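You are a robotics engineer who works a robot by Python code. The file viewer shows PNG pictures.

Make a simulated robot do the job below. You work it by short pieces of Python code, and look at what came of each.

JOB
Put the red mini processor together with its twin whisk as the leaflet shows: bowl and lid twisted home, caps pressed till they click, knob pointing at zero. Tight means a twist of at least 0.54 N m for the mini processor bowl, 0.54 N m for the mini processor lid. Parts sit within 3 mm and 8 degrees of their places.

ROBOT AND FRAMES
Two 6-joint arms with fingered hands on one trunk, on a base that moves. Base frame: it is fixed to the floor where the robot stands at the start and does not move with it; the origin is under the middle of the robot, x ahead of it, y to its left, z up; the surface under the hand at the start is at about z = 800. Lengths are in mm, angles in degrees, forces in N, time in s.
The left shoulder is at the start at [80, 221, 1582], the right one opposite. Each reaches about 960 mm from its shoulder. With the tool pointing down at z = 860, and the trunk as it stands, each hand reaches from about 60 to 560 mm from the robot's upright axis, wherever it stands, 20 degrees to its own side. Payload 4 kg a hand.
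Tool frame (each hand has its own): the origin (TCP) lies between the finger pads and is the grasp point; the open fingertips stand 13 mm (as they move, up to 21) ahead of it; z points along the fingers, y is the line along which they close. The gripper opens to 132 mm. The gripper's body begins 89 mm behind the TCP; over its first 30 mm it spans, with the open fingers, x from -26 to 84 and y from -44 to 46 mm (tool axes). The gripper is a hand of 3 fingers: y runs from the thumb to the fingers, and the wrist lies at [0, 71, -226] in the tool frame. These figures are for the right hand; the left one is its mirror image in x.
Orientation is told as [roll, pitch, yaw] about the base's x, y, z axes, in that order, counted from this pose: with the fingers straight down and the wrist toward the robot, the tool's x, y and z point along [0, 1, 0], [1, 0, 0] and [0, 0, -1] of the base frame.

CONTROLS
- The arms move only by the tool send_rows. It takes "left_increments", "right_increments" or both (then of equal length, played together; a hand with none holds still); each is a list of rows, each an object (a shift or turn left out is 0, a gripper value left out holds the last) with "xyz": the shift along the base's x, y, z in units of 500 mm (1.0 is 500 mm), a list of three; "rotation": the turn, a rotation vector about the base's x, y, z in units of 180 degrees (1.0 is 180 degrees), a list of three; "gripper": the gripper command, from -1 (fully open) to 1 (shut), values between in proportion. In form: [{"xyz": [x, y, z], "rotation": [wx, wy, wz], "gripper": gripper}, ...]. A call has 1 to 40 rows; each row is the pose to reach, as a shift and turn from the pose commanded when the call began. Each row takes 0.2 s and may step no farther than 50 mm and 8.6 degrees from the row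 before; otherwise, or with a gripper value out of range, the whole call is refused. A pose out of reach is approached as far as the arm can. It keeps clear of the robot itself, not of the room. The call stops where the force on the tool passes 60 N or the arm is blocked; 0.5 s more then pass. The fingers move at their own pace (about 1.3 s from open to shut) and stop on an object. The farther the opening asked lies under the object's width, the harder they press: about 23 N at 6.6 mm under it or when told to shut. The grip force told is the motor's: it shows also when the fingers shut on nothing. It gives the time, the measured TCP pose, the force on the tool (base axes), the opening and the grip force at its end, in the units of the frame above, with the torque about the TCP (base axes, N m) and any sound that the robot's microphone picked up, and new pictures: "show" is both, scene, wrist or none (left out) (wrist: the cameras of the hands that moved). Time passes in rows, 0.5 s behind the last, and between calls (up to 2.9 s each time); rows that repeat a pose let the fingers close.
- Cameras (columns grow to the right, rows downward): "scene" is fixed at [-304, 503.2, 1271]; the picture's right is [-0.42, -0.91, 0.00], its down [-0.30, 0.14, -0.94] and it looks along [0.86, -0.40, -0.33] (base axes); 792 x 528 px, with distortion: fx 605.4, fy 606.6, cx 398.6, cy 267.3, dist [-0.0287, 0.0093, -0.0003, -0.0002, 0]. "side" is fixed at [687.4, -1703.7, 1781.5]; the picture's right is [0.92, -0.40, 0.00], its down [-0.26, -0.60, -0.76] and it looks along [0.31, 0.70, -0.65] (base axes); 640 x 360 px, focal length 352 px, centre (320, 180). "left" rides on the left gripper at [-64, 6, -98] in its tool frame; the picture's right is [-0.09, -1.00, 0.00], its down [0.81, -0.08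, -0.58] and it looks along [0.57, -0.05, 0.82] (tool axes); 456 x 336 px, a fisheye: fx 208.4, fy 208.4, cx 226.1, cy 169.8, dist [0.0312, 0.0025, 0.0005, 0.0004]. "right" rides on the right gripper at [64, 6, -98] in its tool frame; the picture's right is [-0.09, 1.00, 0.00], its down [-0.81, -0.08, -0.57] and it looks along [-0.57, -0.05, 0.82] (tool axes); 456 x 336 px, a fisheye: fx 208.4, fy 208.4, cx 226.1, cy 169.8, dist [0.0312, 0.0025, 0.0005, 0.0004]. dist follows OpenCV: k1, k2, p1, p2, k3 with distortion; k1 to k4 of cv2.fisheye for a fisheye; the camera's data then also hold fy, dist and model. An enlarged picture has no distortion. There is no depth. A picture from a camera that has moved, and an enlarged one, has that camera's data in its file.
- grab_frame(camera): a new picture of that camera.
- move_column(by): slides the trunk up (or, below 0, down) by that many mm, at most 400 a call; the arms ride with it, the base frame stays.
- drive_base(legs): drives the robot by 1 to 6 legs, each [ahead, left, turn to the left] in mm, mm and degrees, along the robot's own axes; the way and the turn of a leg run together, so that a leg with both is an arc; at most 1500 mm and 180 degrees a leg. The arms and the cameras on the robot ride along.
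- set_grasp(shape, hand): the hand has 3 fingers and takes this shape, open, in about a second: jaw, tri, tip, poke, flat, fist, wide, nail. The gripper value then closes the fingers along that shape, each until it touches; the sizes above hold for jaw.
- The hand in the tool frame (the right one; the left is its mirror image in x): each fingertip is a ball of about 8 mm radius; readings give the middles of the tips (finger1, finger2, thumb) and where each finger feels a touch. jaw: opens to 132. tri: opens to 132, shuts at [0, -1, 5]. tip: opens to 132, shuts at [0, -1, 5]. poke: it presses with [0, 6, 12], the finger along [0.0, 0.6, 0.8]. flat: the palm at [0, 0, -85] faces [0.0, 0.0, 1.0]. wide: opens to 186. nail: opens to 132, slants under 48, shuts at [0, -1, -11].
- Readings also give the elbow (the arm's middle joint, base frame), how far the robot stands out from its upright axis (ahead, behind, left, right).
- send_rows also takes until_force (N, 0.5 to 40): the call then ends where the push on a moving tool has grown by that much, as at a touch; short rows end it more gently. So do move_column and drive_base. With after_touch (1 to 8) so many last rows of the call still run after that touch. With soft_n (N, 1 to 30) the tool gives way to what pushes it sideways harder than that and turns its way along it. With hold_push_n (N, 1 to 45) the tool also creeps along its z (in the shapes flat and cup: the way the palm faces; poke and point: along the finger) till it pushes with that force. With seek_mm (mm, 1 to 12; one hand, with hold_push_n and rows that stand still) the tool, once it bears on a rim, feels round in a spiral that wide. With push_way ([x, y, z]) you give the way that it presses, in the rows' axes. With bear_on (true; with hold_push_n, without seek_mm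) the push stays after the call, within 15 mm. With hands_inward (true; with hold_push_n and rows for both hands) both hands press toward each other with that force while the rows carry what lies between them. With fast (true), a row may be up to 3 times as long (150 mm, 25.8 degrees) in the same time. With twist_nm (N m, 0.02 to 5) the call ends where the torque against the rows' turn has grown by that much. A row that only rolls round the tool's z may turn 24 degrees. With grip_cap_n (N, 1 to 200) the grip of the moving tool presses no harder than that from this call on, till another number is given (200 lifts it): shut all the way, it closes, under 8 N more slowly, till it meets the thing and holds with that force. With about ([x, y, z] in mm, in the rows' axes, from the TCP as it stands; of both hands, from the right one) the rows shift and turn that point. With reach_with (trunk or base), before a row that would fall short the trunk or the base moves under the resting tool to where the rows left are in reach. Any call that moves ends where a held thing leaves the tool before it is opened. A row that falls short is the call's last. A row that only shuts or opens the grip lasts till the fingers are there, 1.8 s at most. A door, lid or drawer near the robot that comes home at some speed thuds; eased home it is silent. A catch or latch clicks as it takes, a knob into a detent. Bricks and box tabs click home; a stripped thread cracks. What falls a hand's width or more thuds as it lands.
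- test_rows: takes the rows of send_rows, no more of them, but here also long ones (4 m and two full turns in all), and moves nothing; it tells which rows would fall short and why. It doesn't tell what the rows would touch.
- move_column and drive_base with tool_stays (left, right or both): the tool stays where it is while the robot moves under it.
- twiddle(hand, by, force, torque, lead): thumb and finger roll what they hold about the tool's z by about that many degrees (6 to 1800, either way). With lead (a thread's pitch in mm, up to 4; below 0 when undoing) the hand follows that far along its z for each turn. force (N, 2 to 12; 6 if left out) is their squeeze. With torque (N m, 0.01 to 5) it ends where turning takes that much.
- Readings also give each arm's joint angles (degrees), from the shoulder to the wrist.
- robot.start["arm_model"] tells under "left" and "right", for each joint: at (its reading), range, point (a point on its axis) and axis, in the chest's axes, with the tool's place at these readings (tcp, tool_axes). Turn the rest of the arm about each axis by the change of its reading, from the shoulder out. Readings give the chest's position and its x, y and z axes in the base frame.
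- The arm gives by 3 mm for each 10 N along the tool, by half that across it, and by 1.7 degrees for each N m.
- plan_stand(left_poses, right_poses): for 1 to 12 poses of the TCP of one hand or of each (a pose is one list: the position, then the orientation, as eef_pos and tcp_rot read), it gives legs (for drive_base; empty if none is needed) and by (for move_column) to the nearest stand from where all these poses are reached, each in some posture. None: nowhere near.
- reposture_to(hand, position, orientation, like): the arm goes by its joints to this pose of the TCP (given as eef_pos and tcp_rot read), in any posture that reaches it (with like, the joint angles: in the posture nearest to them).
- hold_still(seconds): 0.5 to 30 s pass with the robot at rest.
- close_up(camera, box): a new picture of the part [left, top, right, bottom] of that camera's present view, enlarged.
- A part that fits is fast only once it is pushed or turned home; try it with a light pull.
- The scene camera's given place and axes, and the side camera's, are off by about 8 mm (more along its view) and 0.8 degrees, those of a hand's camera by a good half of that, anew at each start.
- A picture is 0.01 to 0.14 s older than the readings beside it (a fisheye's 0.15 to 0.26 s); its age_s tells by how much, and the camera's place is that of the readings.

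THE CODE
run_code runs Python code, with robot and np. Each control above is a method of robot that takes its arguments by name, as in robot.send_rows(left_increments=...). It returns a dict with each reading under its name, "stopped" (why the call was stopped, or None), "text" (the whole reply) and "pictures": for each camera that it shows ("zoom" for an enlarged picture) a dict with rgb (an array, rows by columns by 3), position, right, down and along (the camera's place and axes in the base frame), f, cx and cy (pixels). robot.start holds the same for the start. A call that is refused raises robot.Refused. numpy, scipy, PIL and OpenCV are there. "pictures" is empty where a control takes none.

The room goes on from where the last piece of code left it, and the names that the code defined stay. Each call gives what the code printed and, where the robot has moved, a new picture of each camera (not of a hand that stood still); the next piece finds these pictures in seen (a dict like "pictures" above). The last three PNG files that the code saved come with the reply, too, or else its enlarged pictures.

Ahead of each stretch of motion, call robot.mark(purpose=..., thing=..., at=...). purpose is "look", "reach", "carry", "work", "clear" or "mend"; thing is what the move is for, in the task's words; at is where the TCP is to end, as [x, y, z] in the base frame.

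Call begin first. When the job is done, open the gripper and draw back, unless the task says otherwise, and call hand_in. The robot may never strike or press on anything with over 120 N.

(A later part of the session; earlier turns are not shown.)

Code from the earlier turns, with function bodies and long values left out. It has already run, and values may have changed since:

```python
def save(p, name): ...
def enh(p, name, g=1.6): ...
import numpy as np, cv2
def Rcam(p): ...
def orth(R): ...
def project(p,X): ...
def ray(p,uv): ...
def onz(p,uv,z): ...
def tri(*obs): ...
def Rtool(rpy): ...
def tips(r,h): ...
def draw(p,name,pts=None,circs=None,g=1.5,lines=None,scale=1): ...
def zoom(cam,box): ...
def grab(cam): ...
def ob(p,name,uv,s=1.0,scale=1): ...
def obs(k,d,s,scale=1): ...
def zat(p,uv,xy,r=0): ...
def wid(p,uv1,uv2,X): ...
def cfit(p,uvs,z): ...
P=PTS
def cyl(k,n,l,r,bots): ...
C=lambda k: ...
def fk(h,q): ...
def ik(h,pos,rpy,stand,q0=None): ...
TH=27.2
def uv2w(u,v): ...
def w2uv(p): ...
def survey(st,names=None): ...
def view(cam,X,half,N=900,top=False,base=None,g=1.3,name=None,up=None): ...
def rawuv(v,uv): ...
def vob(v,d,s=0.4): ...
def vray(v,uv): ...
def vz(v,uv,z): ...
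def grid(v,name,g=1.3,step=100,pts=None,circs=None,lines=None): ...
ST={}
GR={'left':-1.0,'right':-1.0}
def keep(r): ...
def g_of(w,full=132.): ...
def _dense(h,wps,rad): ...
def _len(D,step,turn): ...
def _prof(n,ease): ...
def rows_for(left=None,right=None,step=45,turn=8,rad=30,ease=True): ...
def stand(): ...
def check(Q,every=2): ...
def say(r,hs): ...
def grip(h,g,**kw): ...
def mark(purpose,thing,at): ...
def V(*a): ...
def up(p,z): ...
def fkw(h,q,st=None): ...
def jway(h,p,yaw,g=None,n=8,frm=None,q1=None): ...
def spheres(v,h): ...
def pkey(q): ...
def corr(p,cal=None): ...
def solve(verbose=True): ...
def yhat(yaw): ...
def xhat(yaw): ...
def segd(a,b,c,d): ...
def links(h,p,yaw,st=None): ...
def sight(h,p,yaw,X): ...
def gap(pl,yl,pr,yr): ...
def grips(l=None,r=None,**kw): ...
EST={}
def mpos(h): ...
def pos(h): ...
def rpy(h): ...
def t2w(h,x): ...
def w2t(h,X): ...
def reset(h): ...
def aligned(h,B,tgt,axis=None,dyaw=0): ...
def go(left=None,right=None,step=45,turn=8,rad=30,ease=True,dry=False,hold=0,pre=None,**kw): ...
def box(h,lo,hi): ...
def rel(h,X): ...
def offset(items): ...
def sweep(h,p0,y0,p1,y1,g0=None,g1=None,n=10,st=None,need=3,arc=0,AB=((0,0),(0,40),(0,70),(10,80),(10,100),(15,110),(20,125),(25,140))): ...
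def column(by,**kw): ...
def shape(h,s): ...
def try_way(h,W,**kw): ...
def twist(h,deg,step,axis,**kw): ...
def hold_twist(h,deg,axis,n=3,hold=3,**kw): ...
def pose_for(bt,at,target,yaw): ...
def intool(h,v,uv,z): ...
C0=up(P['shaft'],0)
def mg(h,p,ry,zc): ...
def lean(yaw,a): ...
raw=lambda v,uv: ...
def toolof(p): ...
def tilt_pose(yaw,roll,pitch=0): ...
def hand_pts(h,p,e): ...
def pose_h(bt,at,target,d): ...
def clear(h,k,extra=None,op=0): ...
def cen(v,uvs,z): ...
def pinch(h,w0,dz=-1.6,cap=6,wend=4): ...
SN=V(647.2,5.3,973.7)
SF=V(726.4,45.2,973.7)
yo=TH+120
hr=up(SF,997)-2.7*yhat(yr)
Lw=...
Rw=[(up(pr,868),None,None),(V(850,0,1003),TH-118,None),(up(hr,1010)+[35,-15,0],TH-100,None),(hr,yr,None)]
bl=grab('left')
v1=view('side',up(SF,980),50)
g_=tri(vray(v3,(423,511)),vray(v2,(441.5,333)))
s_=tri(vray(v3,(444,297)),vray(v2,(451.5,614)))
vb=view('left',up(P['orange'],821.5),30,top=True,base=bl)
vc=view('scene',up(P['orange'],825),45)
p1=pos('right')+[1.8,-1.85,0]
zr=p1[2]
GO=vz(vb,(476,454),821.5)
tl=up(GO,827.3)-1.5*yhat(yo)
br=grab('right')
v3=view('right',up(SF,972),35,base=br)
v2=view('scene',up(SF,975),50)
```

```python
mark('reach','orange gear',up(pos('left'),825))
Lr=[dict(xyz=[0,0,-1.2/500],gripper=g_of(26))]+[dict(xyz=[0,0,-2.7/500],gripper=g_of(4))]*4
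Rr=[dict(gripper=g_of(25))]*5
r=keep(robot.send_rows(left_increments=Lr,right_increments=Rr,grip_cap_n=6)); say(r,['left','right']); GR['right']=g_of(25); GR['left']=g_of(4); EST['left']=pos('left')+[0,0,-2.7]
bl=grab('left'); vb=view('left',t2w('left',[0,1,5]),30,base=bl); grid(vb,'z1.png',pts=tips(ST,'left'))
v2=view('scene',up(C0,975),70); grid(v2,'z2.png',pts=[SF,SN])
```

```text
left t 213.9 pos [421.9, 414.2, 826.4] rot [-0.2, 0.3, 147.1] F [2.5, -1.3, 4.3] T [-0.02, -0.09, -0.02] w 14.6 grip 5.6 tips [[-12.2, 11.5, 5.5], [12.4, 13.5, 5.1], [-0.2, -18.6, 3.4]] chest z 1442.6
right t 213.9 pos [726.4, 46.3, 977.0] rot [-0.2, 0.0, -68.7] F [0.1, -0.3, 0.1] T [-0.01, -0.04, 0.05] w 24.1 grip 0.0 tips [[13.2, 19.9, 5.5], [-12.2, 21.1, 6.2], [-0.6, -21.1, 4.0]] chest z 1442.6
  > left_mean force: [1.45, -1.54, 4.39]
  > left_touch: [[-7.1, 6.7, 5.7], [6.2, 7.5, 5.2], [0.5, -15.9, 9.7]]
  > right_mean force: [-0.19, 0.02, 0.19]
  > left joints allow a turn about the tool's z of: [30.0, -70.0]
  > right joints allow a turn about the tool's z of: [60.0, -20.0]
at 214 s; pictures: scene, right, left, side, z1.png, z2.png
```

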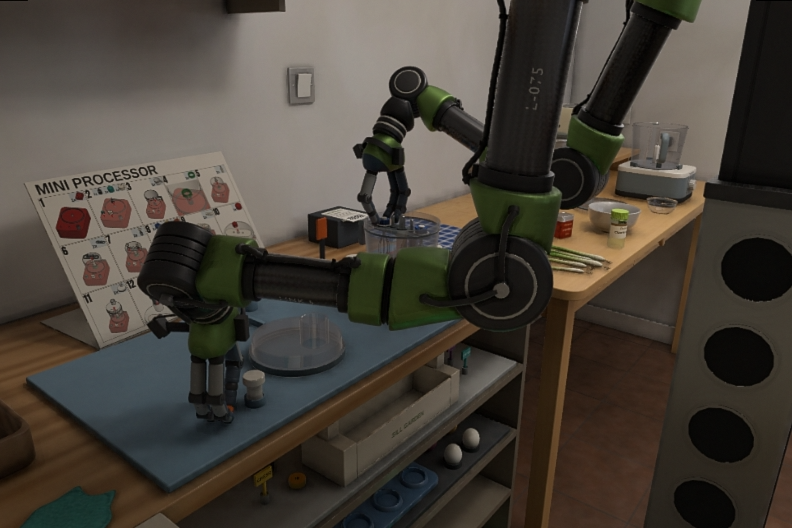

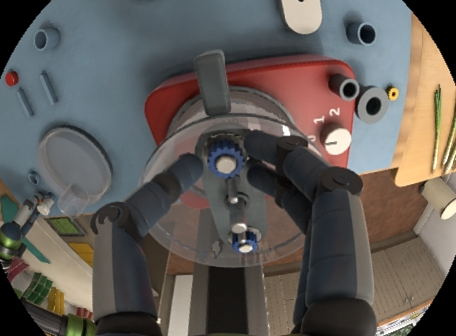

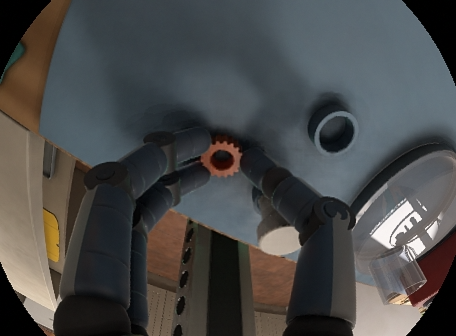

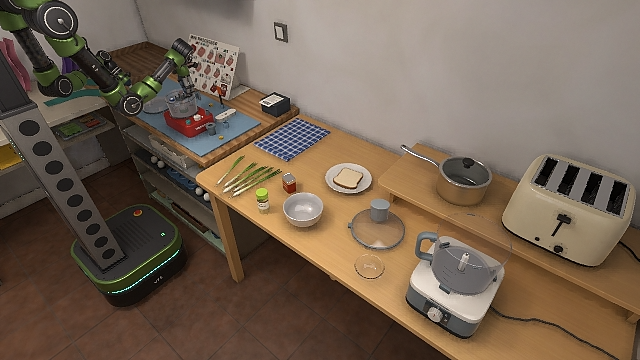

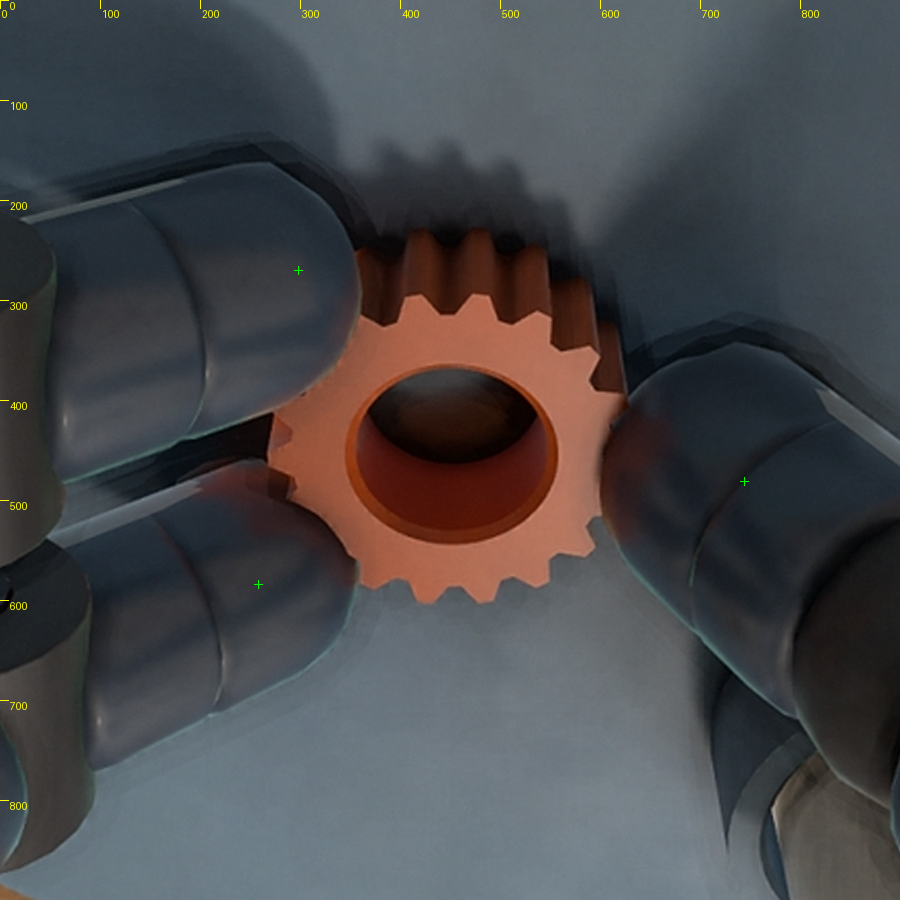

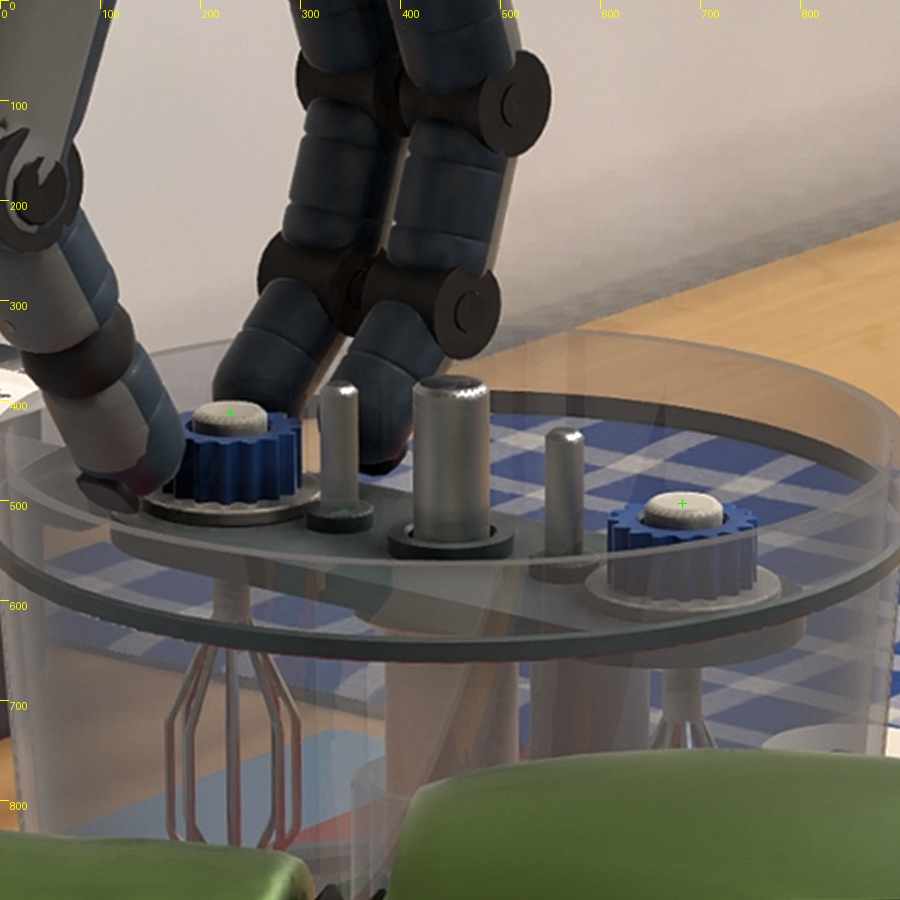

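```python
pl=pos('left'); pr=pos('right'); yl=TH+92; yy2=TH-138
hl=up(C0,1008)-2.2*yhat(yl); Y2=up(P['yel2'],850)
Lw=[(up(pl,880),None,None),(V(560,230,985),TH+108,None),(up(hl,1020)+[-25,50,0],TH+96,None),(hl,yl,None)]
Rw=[(up(pr,1008),None,None),(V(790,-80,1000),TH-118,g_of(32)),(up(Y2,905)+[0,6,0],yy2,g_of(32)),(Y2,yy2,g_of(32))]
EST['left']=pl+[0,0,3]
rows,Q=rows_for(Lw,Rw,step=40,rad=[15,50,18])
for w in rows['left_increments']: w['xyz'][2]+=3/500
rows['left_increments']=[dict(xyz=[0,0,2/500]),dict(xyz=[0,0,3/500])]+rows['left_increments']+rows['left_increments'][-1:]
rows['right_increments']=[dict(xyz=[0,0,0])]*2+rows['right_increments']+rows['right_increments'][-1:]
for a,k in zip(Q['left'],Q['right']): print(np.round(a[[0,1,2,5]]),np.round(k[[0,1,2,5]]),gap(a[:3],a[5],k[:3],k[5]),clear('right',k))
print(clear('right',np.r_[up(Y2,825),0,0,yy2]))
check(Q); print(robot.test_rows(**rows)['text'][:200])
```

```text
[420. 415. 848. 147.] [727.  46. 990. -69.] 322 {'spat': 158, 'handle': 23, 'bowl': 0, 'base': 96, 'holder': 112, 'sleeve': 179}
[425. 408. 883. 147.] [ 732.   35. 1007.  -71.] 322 {'spat': 164, 'handle': 43, 'bowl': 9, 'base': 113, 'holder': 116, 'sleeve': 184}
[445. 381. 899. 145.] [ 743.   13. 1006.  -75.] 322 {'spat': 168, 'handle': 42, 'bowl': 8, 'base': 112, 'holder': 100, 'sleeve': 168}
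[466. 354. 915. 143.] [ 754.   -8. 1005.  -78.] 322 {'spat': 168, 'handle': 51, 'bowl': 7, 'base': 111, 'holder': 90, 'sleeve': 153}
[487. 326. 930. 141.] [ 765.  -30. 1003.  -82.] 322 {'spat': 168, 'handle': 69, 'bowl': 9, 'base': 109, 'holder': 85, 'sleeve': 140}
[508. 299. 946. 140.] [ 776.  -52. 1001.  -86.] 322 {'spat': 172, 'handle': 83, 'bowl': 21, 'base': 107, 'holder': 83, 'sleeve': 130}
[528. 272. 961. 138.] [785. -73. 994. -90.] 322 {'spat': 179, 'handle': 98, 'bowl': 35, 'base': 100, 'holder': 80, 'sleeve': 120}
[549. 244. 976. 136.] [793. -94. 983. -94.] 321 {'spat': 185, 'handle': 114, 'bowl': 51, 'base': 92, 'holder': 70, 'sleeve': 108}
[570. 215. 987. 134.] [ 799. -113.  969.  -97.] 304 {'spat': 192, 'handle': 125, 'bowl': 64, 'base': 80, 'holder': 60, 'sleeve': 94}
[590. 184. 995. 132.] [ 803. -130.  953. -101.] 286 {'spat': 200, 'handle': 137, 'bowl': 77, 'base': 69, 'holder': 58, 'sleeve': 78}
[ 610.  154. 1002.  129.] [ 808. -148.  936. -104.] 270 {'spat': 211, 'handle': 153, 'bowl': 94, 'base': 66, 'holder': 61, 'sleeve': 62}
[ 630.  123. 1009.  127.] [ 812. -165.  920. -108.] 256 {'spat': 225, 'handle': 171, 'bowl': 109, 'base': 70, 'holder': 69, 'sleeve': 49}
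[ 651.   92. 1016.  125.] [ 816. -179.  901. -110.] 237 {'spat': 236, 'handle': 187, 'bowl': 121, 'base': 73, 'holder': 77, 'sleeve': 34}
[ 670.   60. 1017.  122.] [ 816. -184.  877. -111.] 209 {'spat': 240, 'handle': 191, 'bowl': 125, 'base': 70, 'holder': 73, 'sleeve': 21}
[ 682.   35. 1011.  120.] [ 816. -186.  858. -111.] 186 {'spat': 241, 'handle': 193, 'bowl': 126, 'base': 65, 'holder': 74, 'sleeve': 15}
[ 688.   24. 1008.  119.] [ 816. -187.  850. -111.] 175 {'spat': 242, 'handle': 194, 'bowl': 127, 'base': 64, 'holder': 75, 'sleeve': 15}
{'spat': 242, 'handle': 194, 'bowl': 127, 'base': 63, 'holder': 75, 'sleeve': 14}
left rows 16 joint margins [19, 15, 15, 16, 16, 17, 19, 23, 24] end q [-33.  21.   0.  96.  32. -91. 134.]
right rows 16 joint margins [10, 8, 9, 11, 16, 21, 27, 32, 33] end q [ 27.   7.   0.  90.  37. -82. 110.]
every row is in reach
left fingertips at the last pose, as now bent (base frame): [[692.0, 40.0, 1003.0], [671.0, 29.0, 1003.0], [697.0, 7.0, 1004.0]]
right fingertips at the last pose, as now bent (b
at 214 s; pictures: scene, side
```

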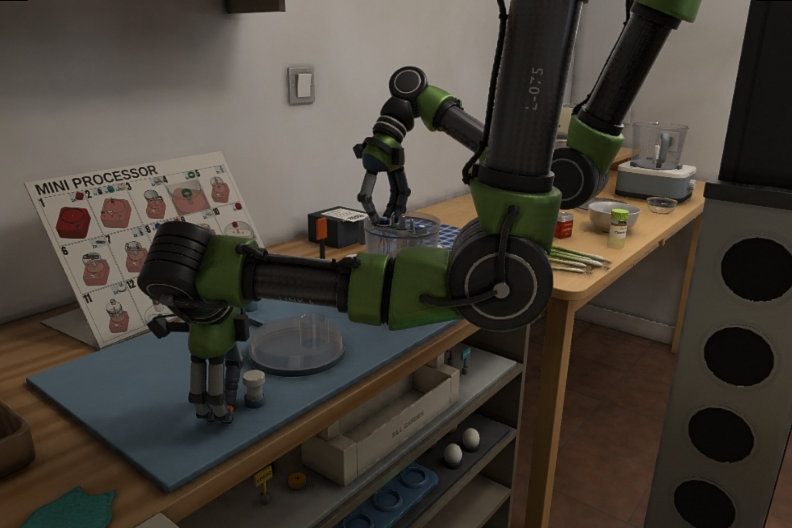

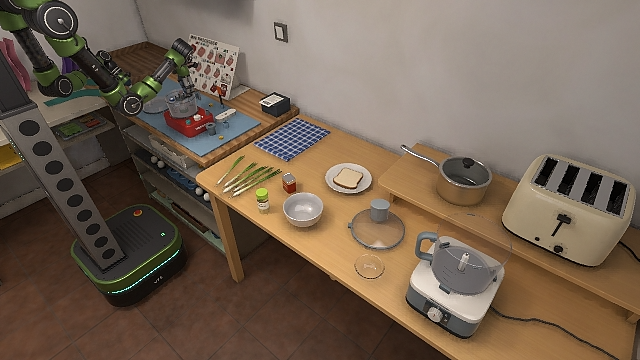

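```python
EST['left']=pl
Lr=[dict(xyz=[0,0,z/500]) for z in(2,3,6,13,20)]
Rr=[dict(xyz=[0,0,z/500]) for z in(4,11,18,25,31)]
mark('carry','orange gear',up(pl,845))
r=keep(robot.send_rows(left_increments=Lr,right_increments=Rr,grip_cap_n=5)); say(r,['left','right'])
EST['left']=pl+[0,0,20]; EST['right']=pr+[0,0,31]
bl=grab('left'); vb=view('left',t2w('left',[0,1,5]),30,base=bl); grid(vb,'z1.png',pts=tips(ST,'left'))
vc=view('scene',t2w('left',[0,1,5]),35); grid(vc,'z2.png')
```

```text
left t 215.4 pos [420.7, 414.2, 844.6] rot [-0.2, 0.0, 147.2] F [0.8, 0.5, 0.3] T [-0.03, -0.01, 0.01] w 13.9 grip 5.3 tips [[-12.4, 13.1, 5.0], [11.9, 14.2, 5.3], [-0.3, -17.4, 4.0]] chest z 1442.6
right t 215.4 pos [725.9, 47.2, 1007.7] rot [-0.2, 0.0, -68.7] F [-0.1, -0.5, -0.1] T [0.01, 0.01, -0.03] w 24.1 grip 0.1 tips [[13.2, 19.9, 5.5], [-12.2, 21.1, 6.2], [-0.6, -21.1, 4.0]] chest z 1442.6
  > left_touch: [[-8.3, 7.6, 4.9], [7.7, 7.9, 4.9], [-0.2, -10.8, 3.7]]
  > left joints allow a turn about the tool's z of: [30.0, -70.0]
  > right joints allow a turn about the tool's z of: [60.0, -10.0]
at 215 s; pictures: scene, right, left, side, z1.png, z2.png
```

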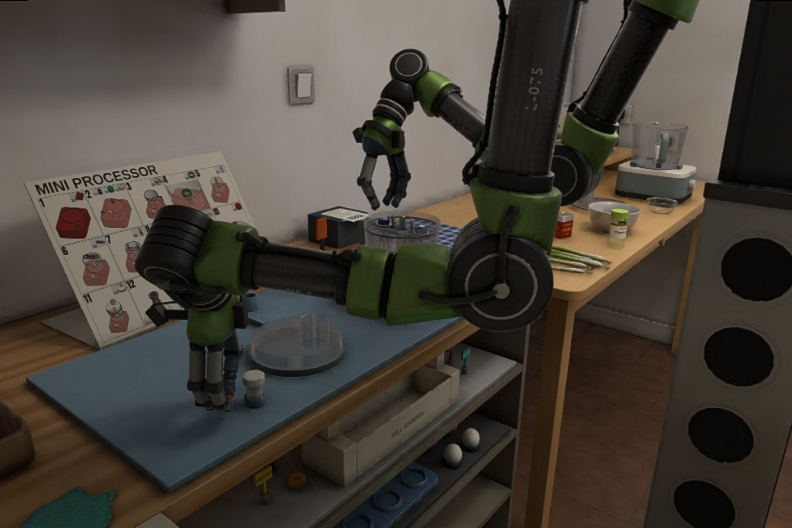

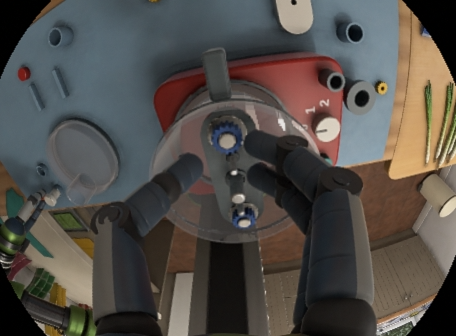

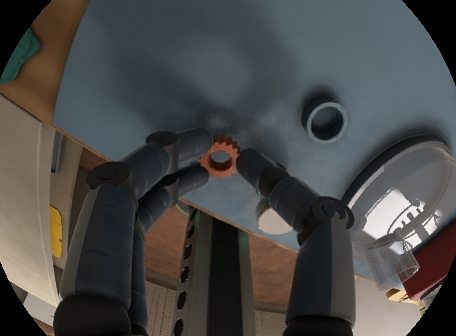

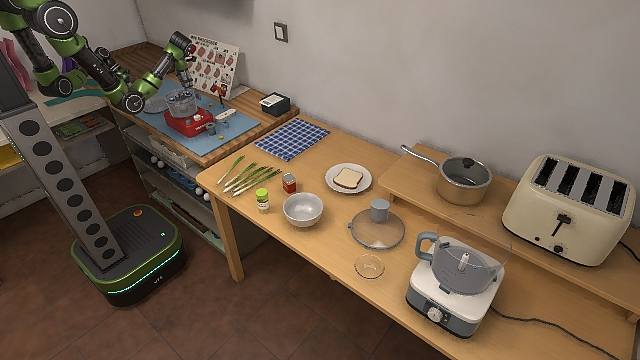

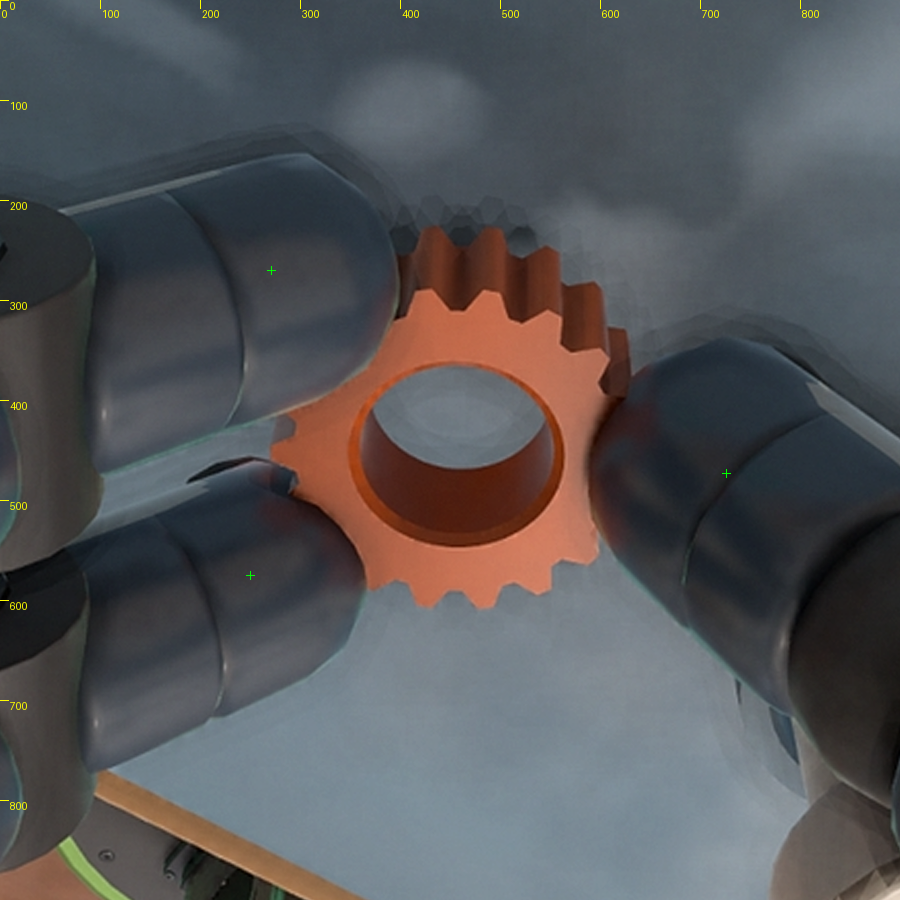

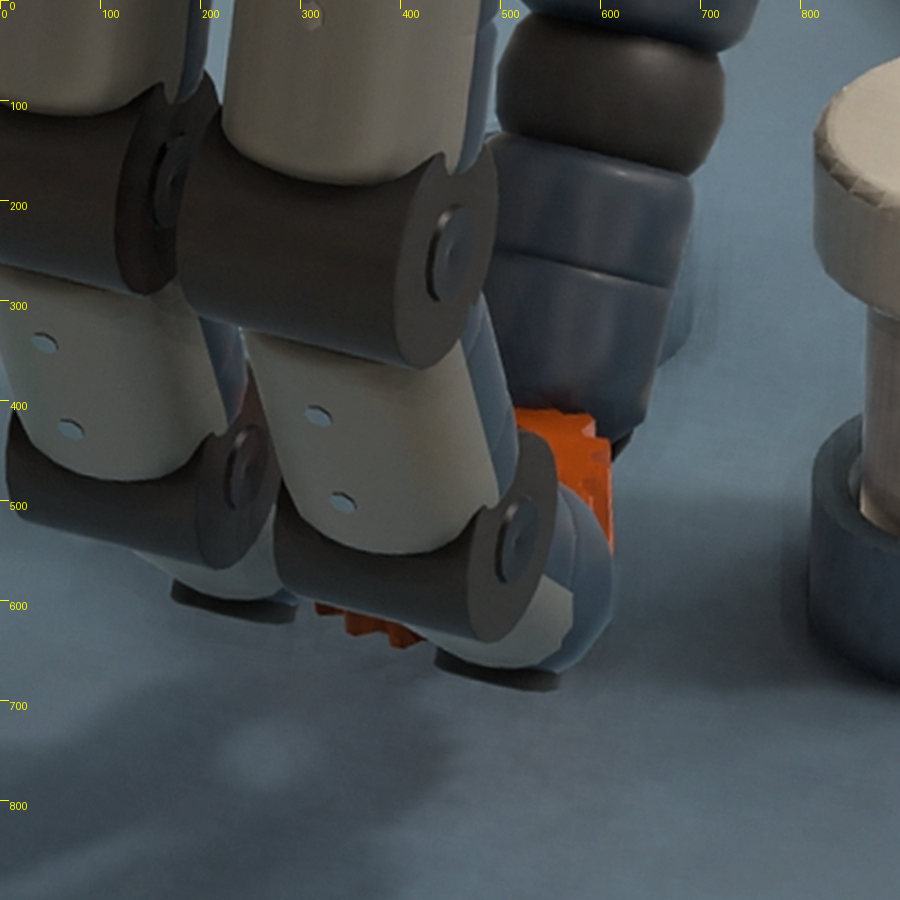

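```python
hl=up(C0,1008)-0.8*yhat(yl)
Lw=[(up(pl,882),None,None),(V(560,230,985),TH+108,None),(up(hl,1020)+[-25,50,0],TH+96,None),(hl,yl,None)]
Rw=[(V(790,-80,1003),TH-118,g_of(32)),(up(Y2,905)+[0,6,0],yy2,g_of(32)),(Y2,yy2,g_of(32))]
mark('carry','orange gear',hl)
r=go(left=Lw,right=Rw,step=40,rad=[20,50,18],hold=1)
bl=grab('left'); br=grab('right')
v3=view('left',up(C0,995),35,base=bl); grid(v3,'z3.png',pts=[up(C0,985.8)])
v2=view('scene',up(C0,990),50); grid(v2,'z2.png',pts=[up(C0,985.8)])
v1=view('side',up(C0,990),50); grid(v1,'z1.png',pts=[up(C0,985.8)])
```

```text
(left est [ 687.22   24.93 1008.63] meas-plan [ 0.59 -0.04  1.8 ] [0.2 0.1 0.3] )
  (right est [ 816.53 -186.68  849.72] meas-plan [ 0.72 -0.34 -0.8 ] [ 0.1  0.1 -0.1] )
left t 219.6 pos [687.6, 24.9, 1009.8] rot [0.2, 0.1, 119.5] F [0.2, -0.4, -0.7] T [0.03, 0.0, 0.02] w 14.4 grip 4.6 tips [[-12.4, 12.3, 4.8], [12.2, 13.0, 4.4], [-0.3, -17.4, 4.0]] chest z 1442.0
right t 219.6 pos [817.0, -186.9, 849.2] rot [0.1, 0.1, -110.9] F [-0.7, -0.8, 1.0] T [0.0, -0.04, -0.02] w 31.4 grip 0.0 tips [[11.2, 24.1, 5.2], [-11.6, 23.5, 4.9], [-0.3, -25.3, 3.2]] chest z 1442.0
  > left_touch: [[-8.5, 8.1, 4.7], [8.1, 7.8, 5.2], [-0.2, -10.6, 4.3]]
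  > left joints allow a turn about the tool's z of: [40.0, -40.0]
  > right joints allow a turn about the tool's z of: [50.0, -50.0]
at 220 s; pictures: scene, right, left, side, z3.png, z2.png, z1.png
```

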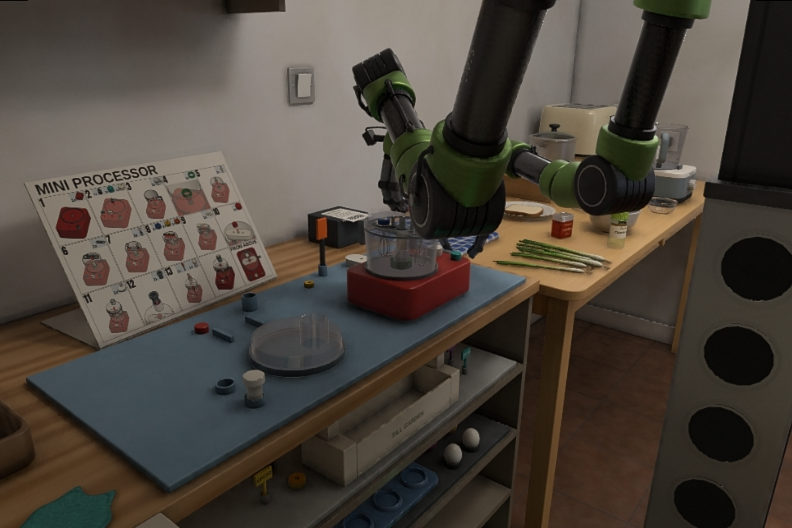

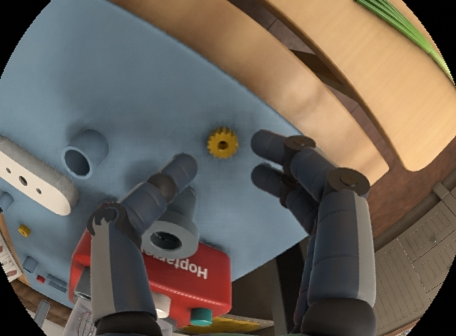

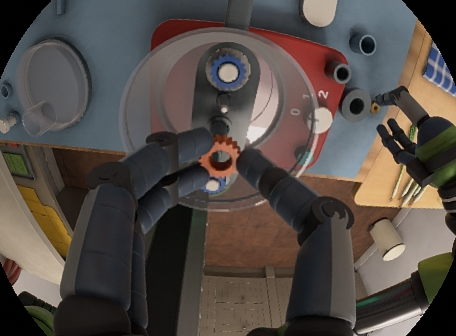

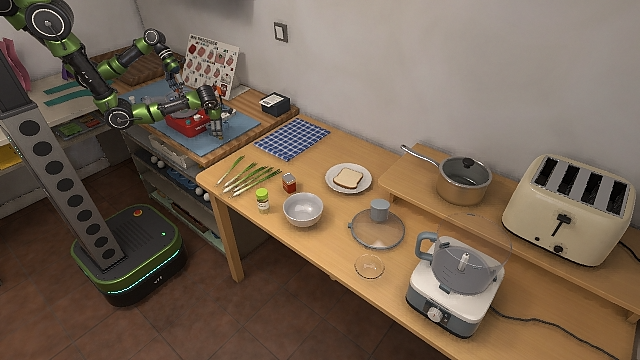

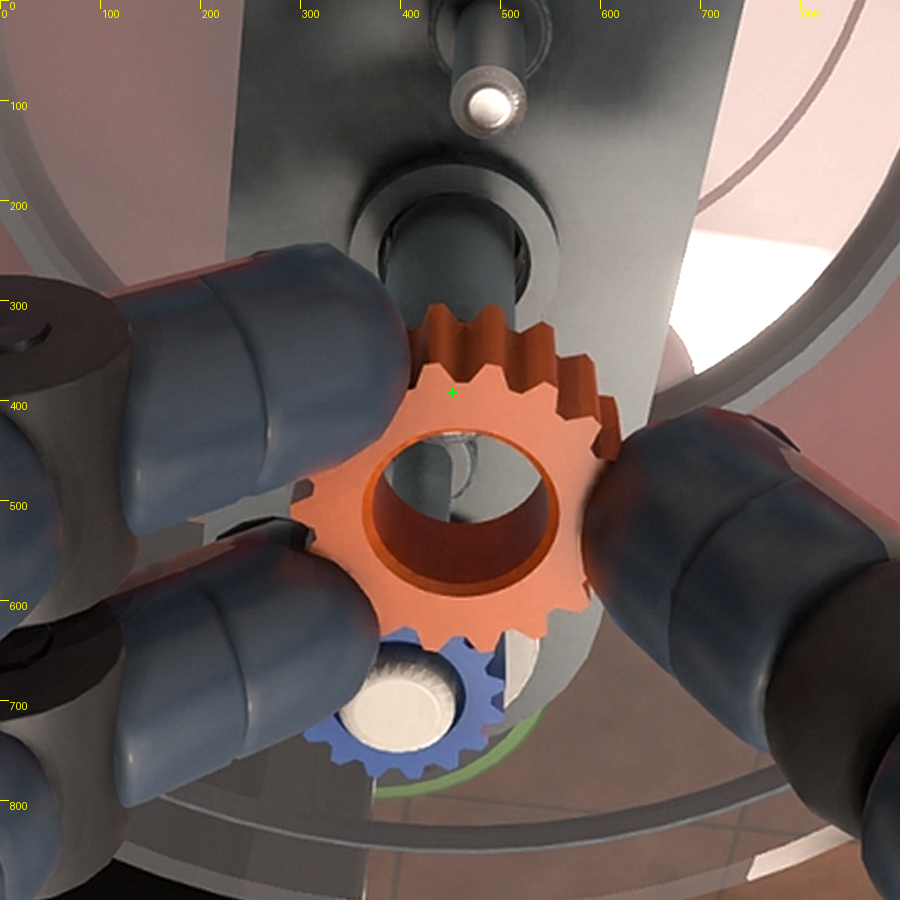

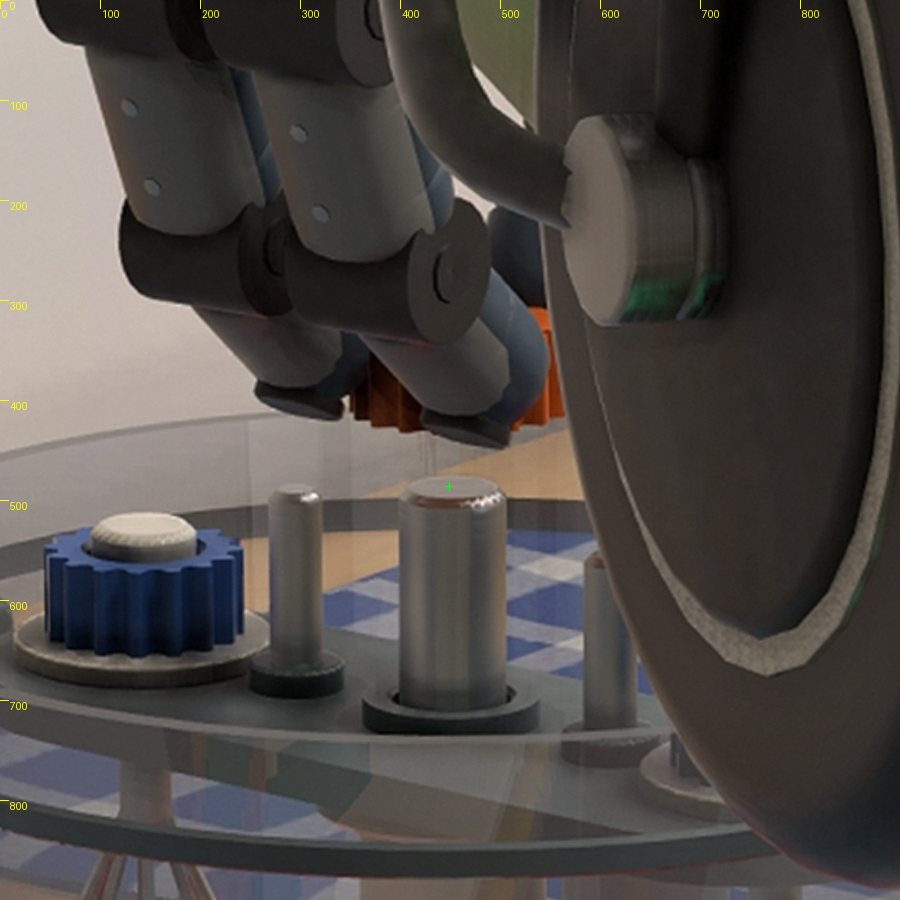

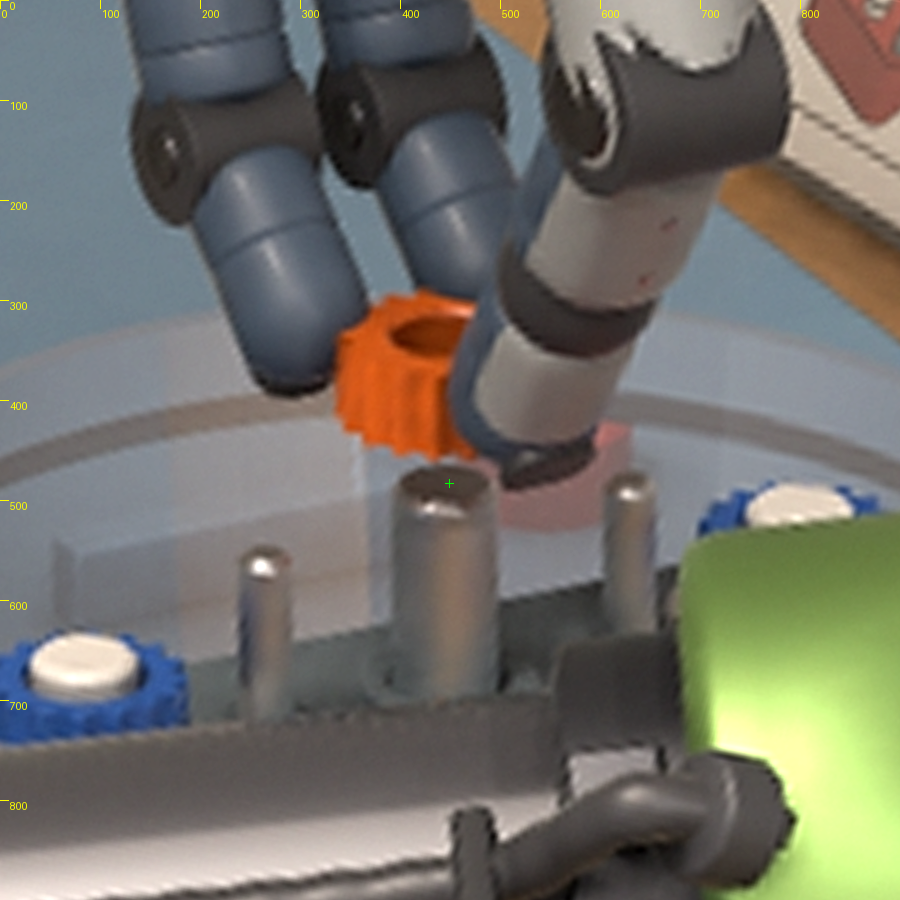

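```python
sh=offset([(v3,(461,511),(449.5,300),0.3,up(C0,1004)),(v2,(461,410),(453.5,490),0.3,up(C0,990)),(v1,(447,400),(444.5,485),0.4,up(C0,990))])
vr=view('right',up(P['yel2'],821.3),30,top=True,base=br); grid(vr,'z1.png',pts=[up(P['yel2'],821.3)],circs=[(*P['yel2'][:2],821.3,10.75)])
print(vz(vr,(450,450),821.3))
```

```text
shift [-0.6   1.43] residuals [0.2  0.19 0.32]
[ 816.27 -186.61  821.3 ]
at 220 s; pictures: z1.png
```

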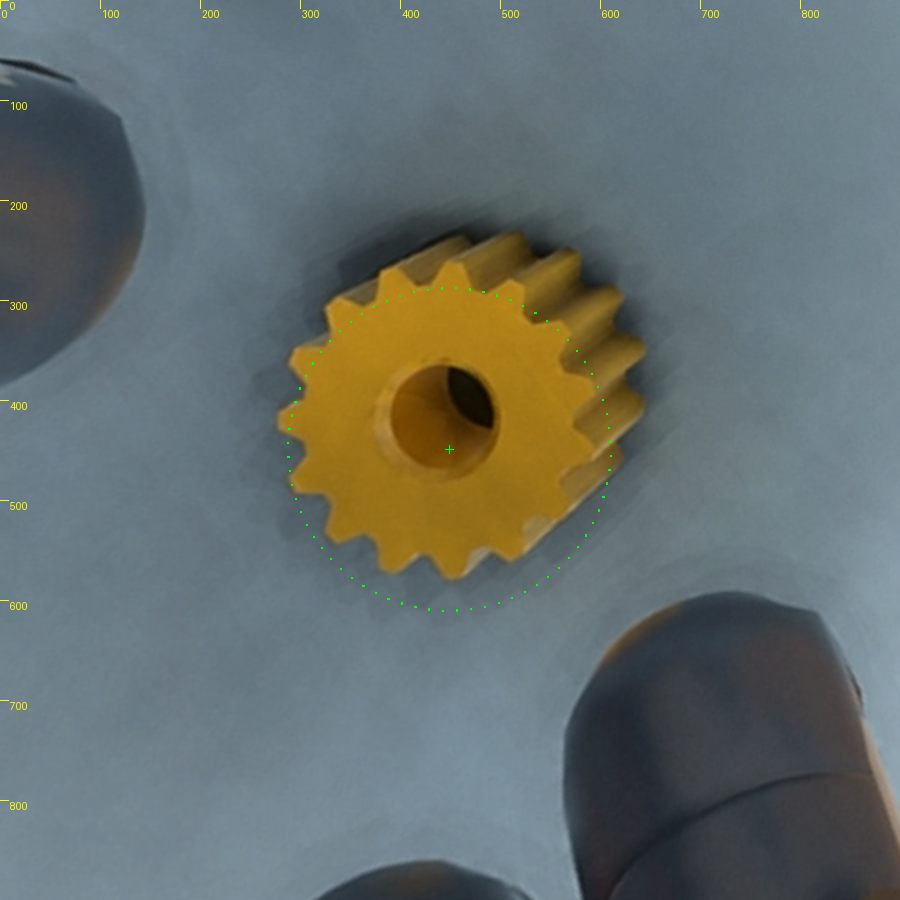

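```python
p1=pos('left')+sh; zl=p1[2]
GY=vz(vr,(438,420),821.3); tr=up(GY,827.2)-2.2*yhat(yy2)
mark('carry','orange gear',up(p1,zl-32))
r=go(left=[(up(p1,zl-3),None,None),(up(p1,zl-32),None,None)],right=[(up(tr,842),yy2,None),(tr,yy2,None)],step=4.9,rad=1,ease=False,until_force=3.5)
bl=grab('left')
v3=view('left',up(C0,975),40,base=bl); grid(v3,'z3.png')
v2=view('scene',up(C0,975),50); grid(v2,'z2.png',pts=[up(C0,985.8)])
```

```text
(left est [686.54  26.86 976.44] meas-plan [-0.21  1.45 -0.53] [0.13 0.06 0.3 ] )
  (right est [ 818.69 -182.88  827.97] meas-plan [0.64 0.12 2.2 ] [ 0.1  0.1 -0.1] )
left t 221.5 pos [686.4, 27.8, 976.1] rot [0.2, 0.1, 119.6] F [-0.4, -0.8, -0.5] T [0.03, 0.0, 0.02] w 14.5 grip 5.7 tips [[-12.4, 12.3, 4.8], [12.2, 13.0, 4.4], [-0.3, -17.4, 4.0]] chest z 1442.0
right t 221.5 pos [819.1, -182.8, 829.4] rot [0.1, 0.1, -110.9] F [0.5, -0.3, -0.3] T [0.0, 0.0, -0.01] w 31.4 grip 0.2 tips [[11.2, 24.1, 5.2], [-11.6, 23.5, 4.9], [-0.3, -25.3, 3.2]] chest z 1442.0
  > left_touch: [[-8.2, 8.1, 5.5], [7.9, 8.9, 5.0], [0.6, -11.0, 4.0]]
  > left joints allow a turn about the tool's z of: [50.0, -40.0]
  > right joints allow a turn about the tool's z of: [50.0, -60.0]
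at 221 s; pictures: scene, right, left, side, z3.png, z2.png
```

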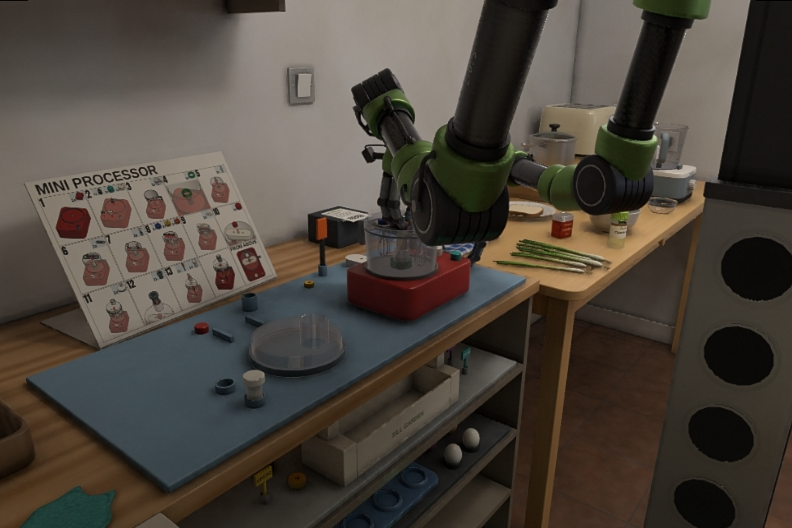

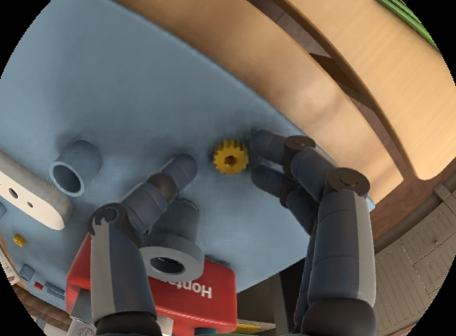

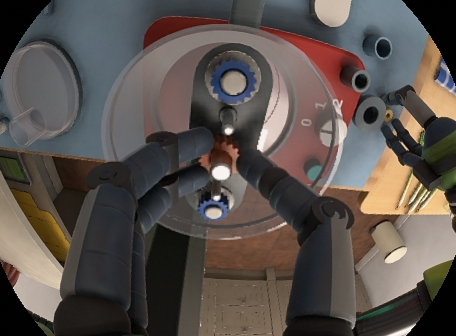

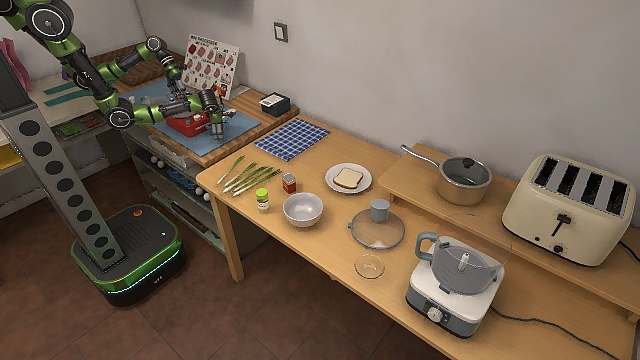

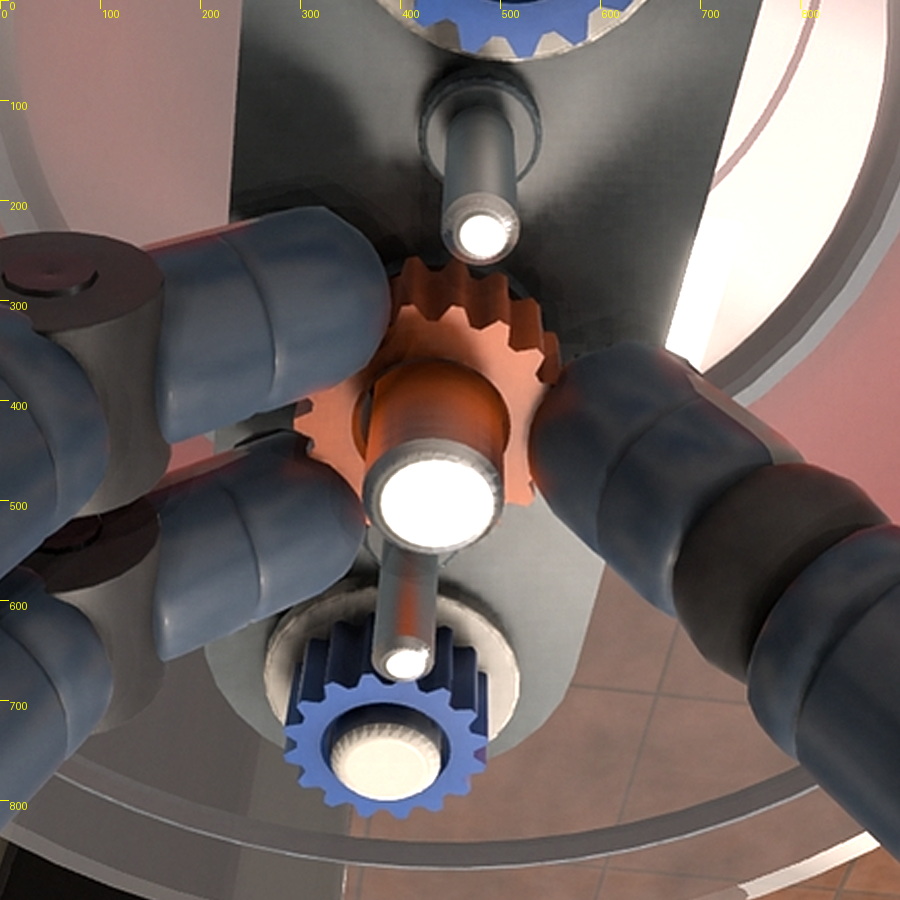

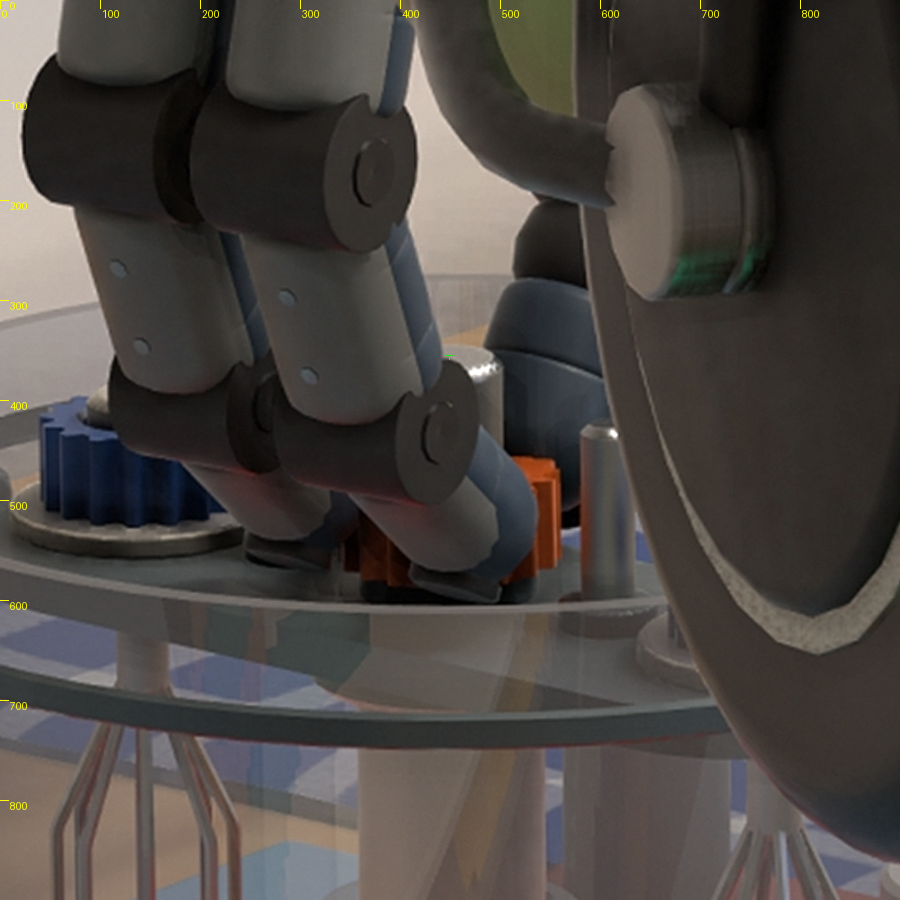

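```python
mark('reach','yellow gear',up(pos('right'),825))
Rr=[dict(xyz=[0,0,-z/500],gripper=g_of(26)) for z in(1.3,2.6,3.9,5.2)]
Lr=[dict(gripper=g_of(28))]*4
pr=pos('right')
r=keep(robot.send_rows(left_increments=Lr,right_increments=Rr,until_force=2)); say(r,['left','right']); GR['left']=g_of(28); EST['right']=up(pr,mpos('right')[2])
rows=[dict(xyz=[0,0,-0.9/500],gripper=g_of(3))]*4
r=keep(robot.send_rows(right_increments=rows,left_increments=[dict(gripper=g_of(28))]*4,grip_cap_n=6)); say(r,['left','right']); EST['right']=pos('right')+[0,0,-0.9]; GR['right']=g_of(3)
br=grab('right'); vr=view('right',t2w('right',[0,1,5]),30,base=br); grid(vr,'z1.png',pts=tips(ST,'right'))
```

```text
STOPPED: stopped in row 4 (right hand): the force on the tool changed by as much as was asked; the commanded pose now lies on the row's line, as far along as the tool got
left t 222.7 pos [686.6, 27.9, 975.7] rot [0.2, 0.1, 119.6] F [-0.1, -1.0, 0.3] T [0.02, 0.01, -0.01] w 29.5 grip 0.0 tips [[-12.5, 21.9, 4.9], [12.1, 20.9, 4.8], [-0.3, -23.7, 4.0]] chest z 1442.0
right t 222.7 pos [818.8, -183.1, 826.1] rot [0.1, 0.1, -110.9] F [0.5, -0.2, 0.5] T [0.02, -0.01, 0.0] w 27.4 grip 0.0 tips [[11.7, 21.8, 4.9], [-11.9, 21.3, 4.9], [-0.4, -21.8, 4.5]] chest z 1442.0
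  > left joints allow a turn about the tool's z of: [50.0, -40.0]
  > right joints allow a turn about the tool's z of: [50.0, -60.0]
  > stopped in row 4 (right hand): the force on the tool changed by as much as was asked; the commanded pose now lies on the row's line, as far along as the tool got
left t 224.4 pos [686.4, 28.0, 976.0] rot [0.2, 0.1, 119.6] F [-0.7, -1.2, -0.1] T [0.0, 0.02, 0.01] w 28.8 grip 0.1 tips [[-12.5, 21.9, 4.9], [12.0, 22.0, 5.6], [-0.3, -23.7, 4.0]] chest z 1442.0
right t 224.4 pos [819.2, -182.5, 826.2] rot [0.1, 0.2, -110.9] F [0.5, 1.1, 3.2] T [0.02, -0.05, 0.02] w 9.7 grip 5.5 tips [[11.9, 14.4, 5.1], [-12.2, 11.2, 3.9], [0.4, -13.7, 3.4]] chest z 1442.0
  > left_mean force: [0.12, -0.27, -0.04]
  > right_mean force: [-0.13, 1.08, 2.72]
  > right_touch: [[6.9, 9.7, 4.9], [-7.6, 7.3, 4.8], [1.2, -9.1, 7.5]]
  > left joints allow a turn about the tool's z of: [50.0, -40.0]
  > right joints allow a turn about the tool's z of: [50.0, -60.0]
at 224 s; pictures: scene, right, left, side, z1.png
```

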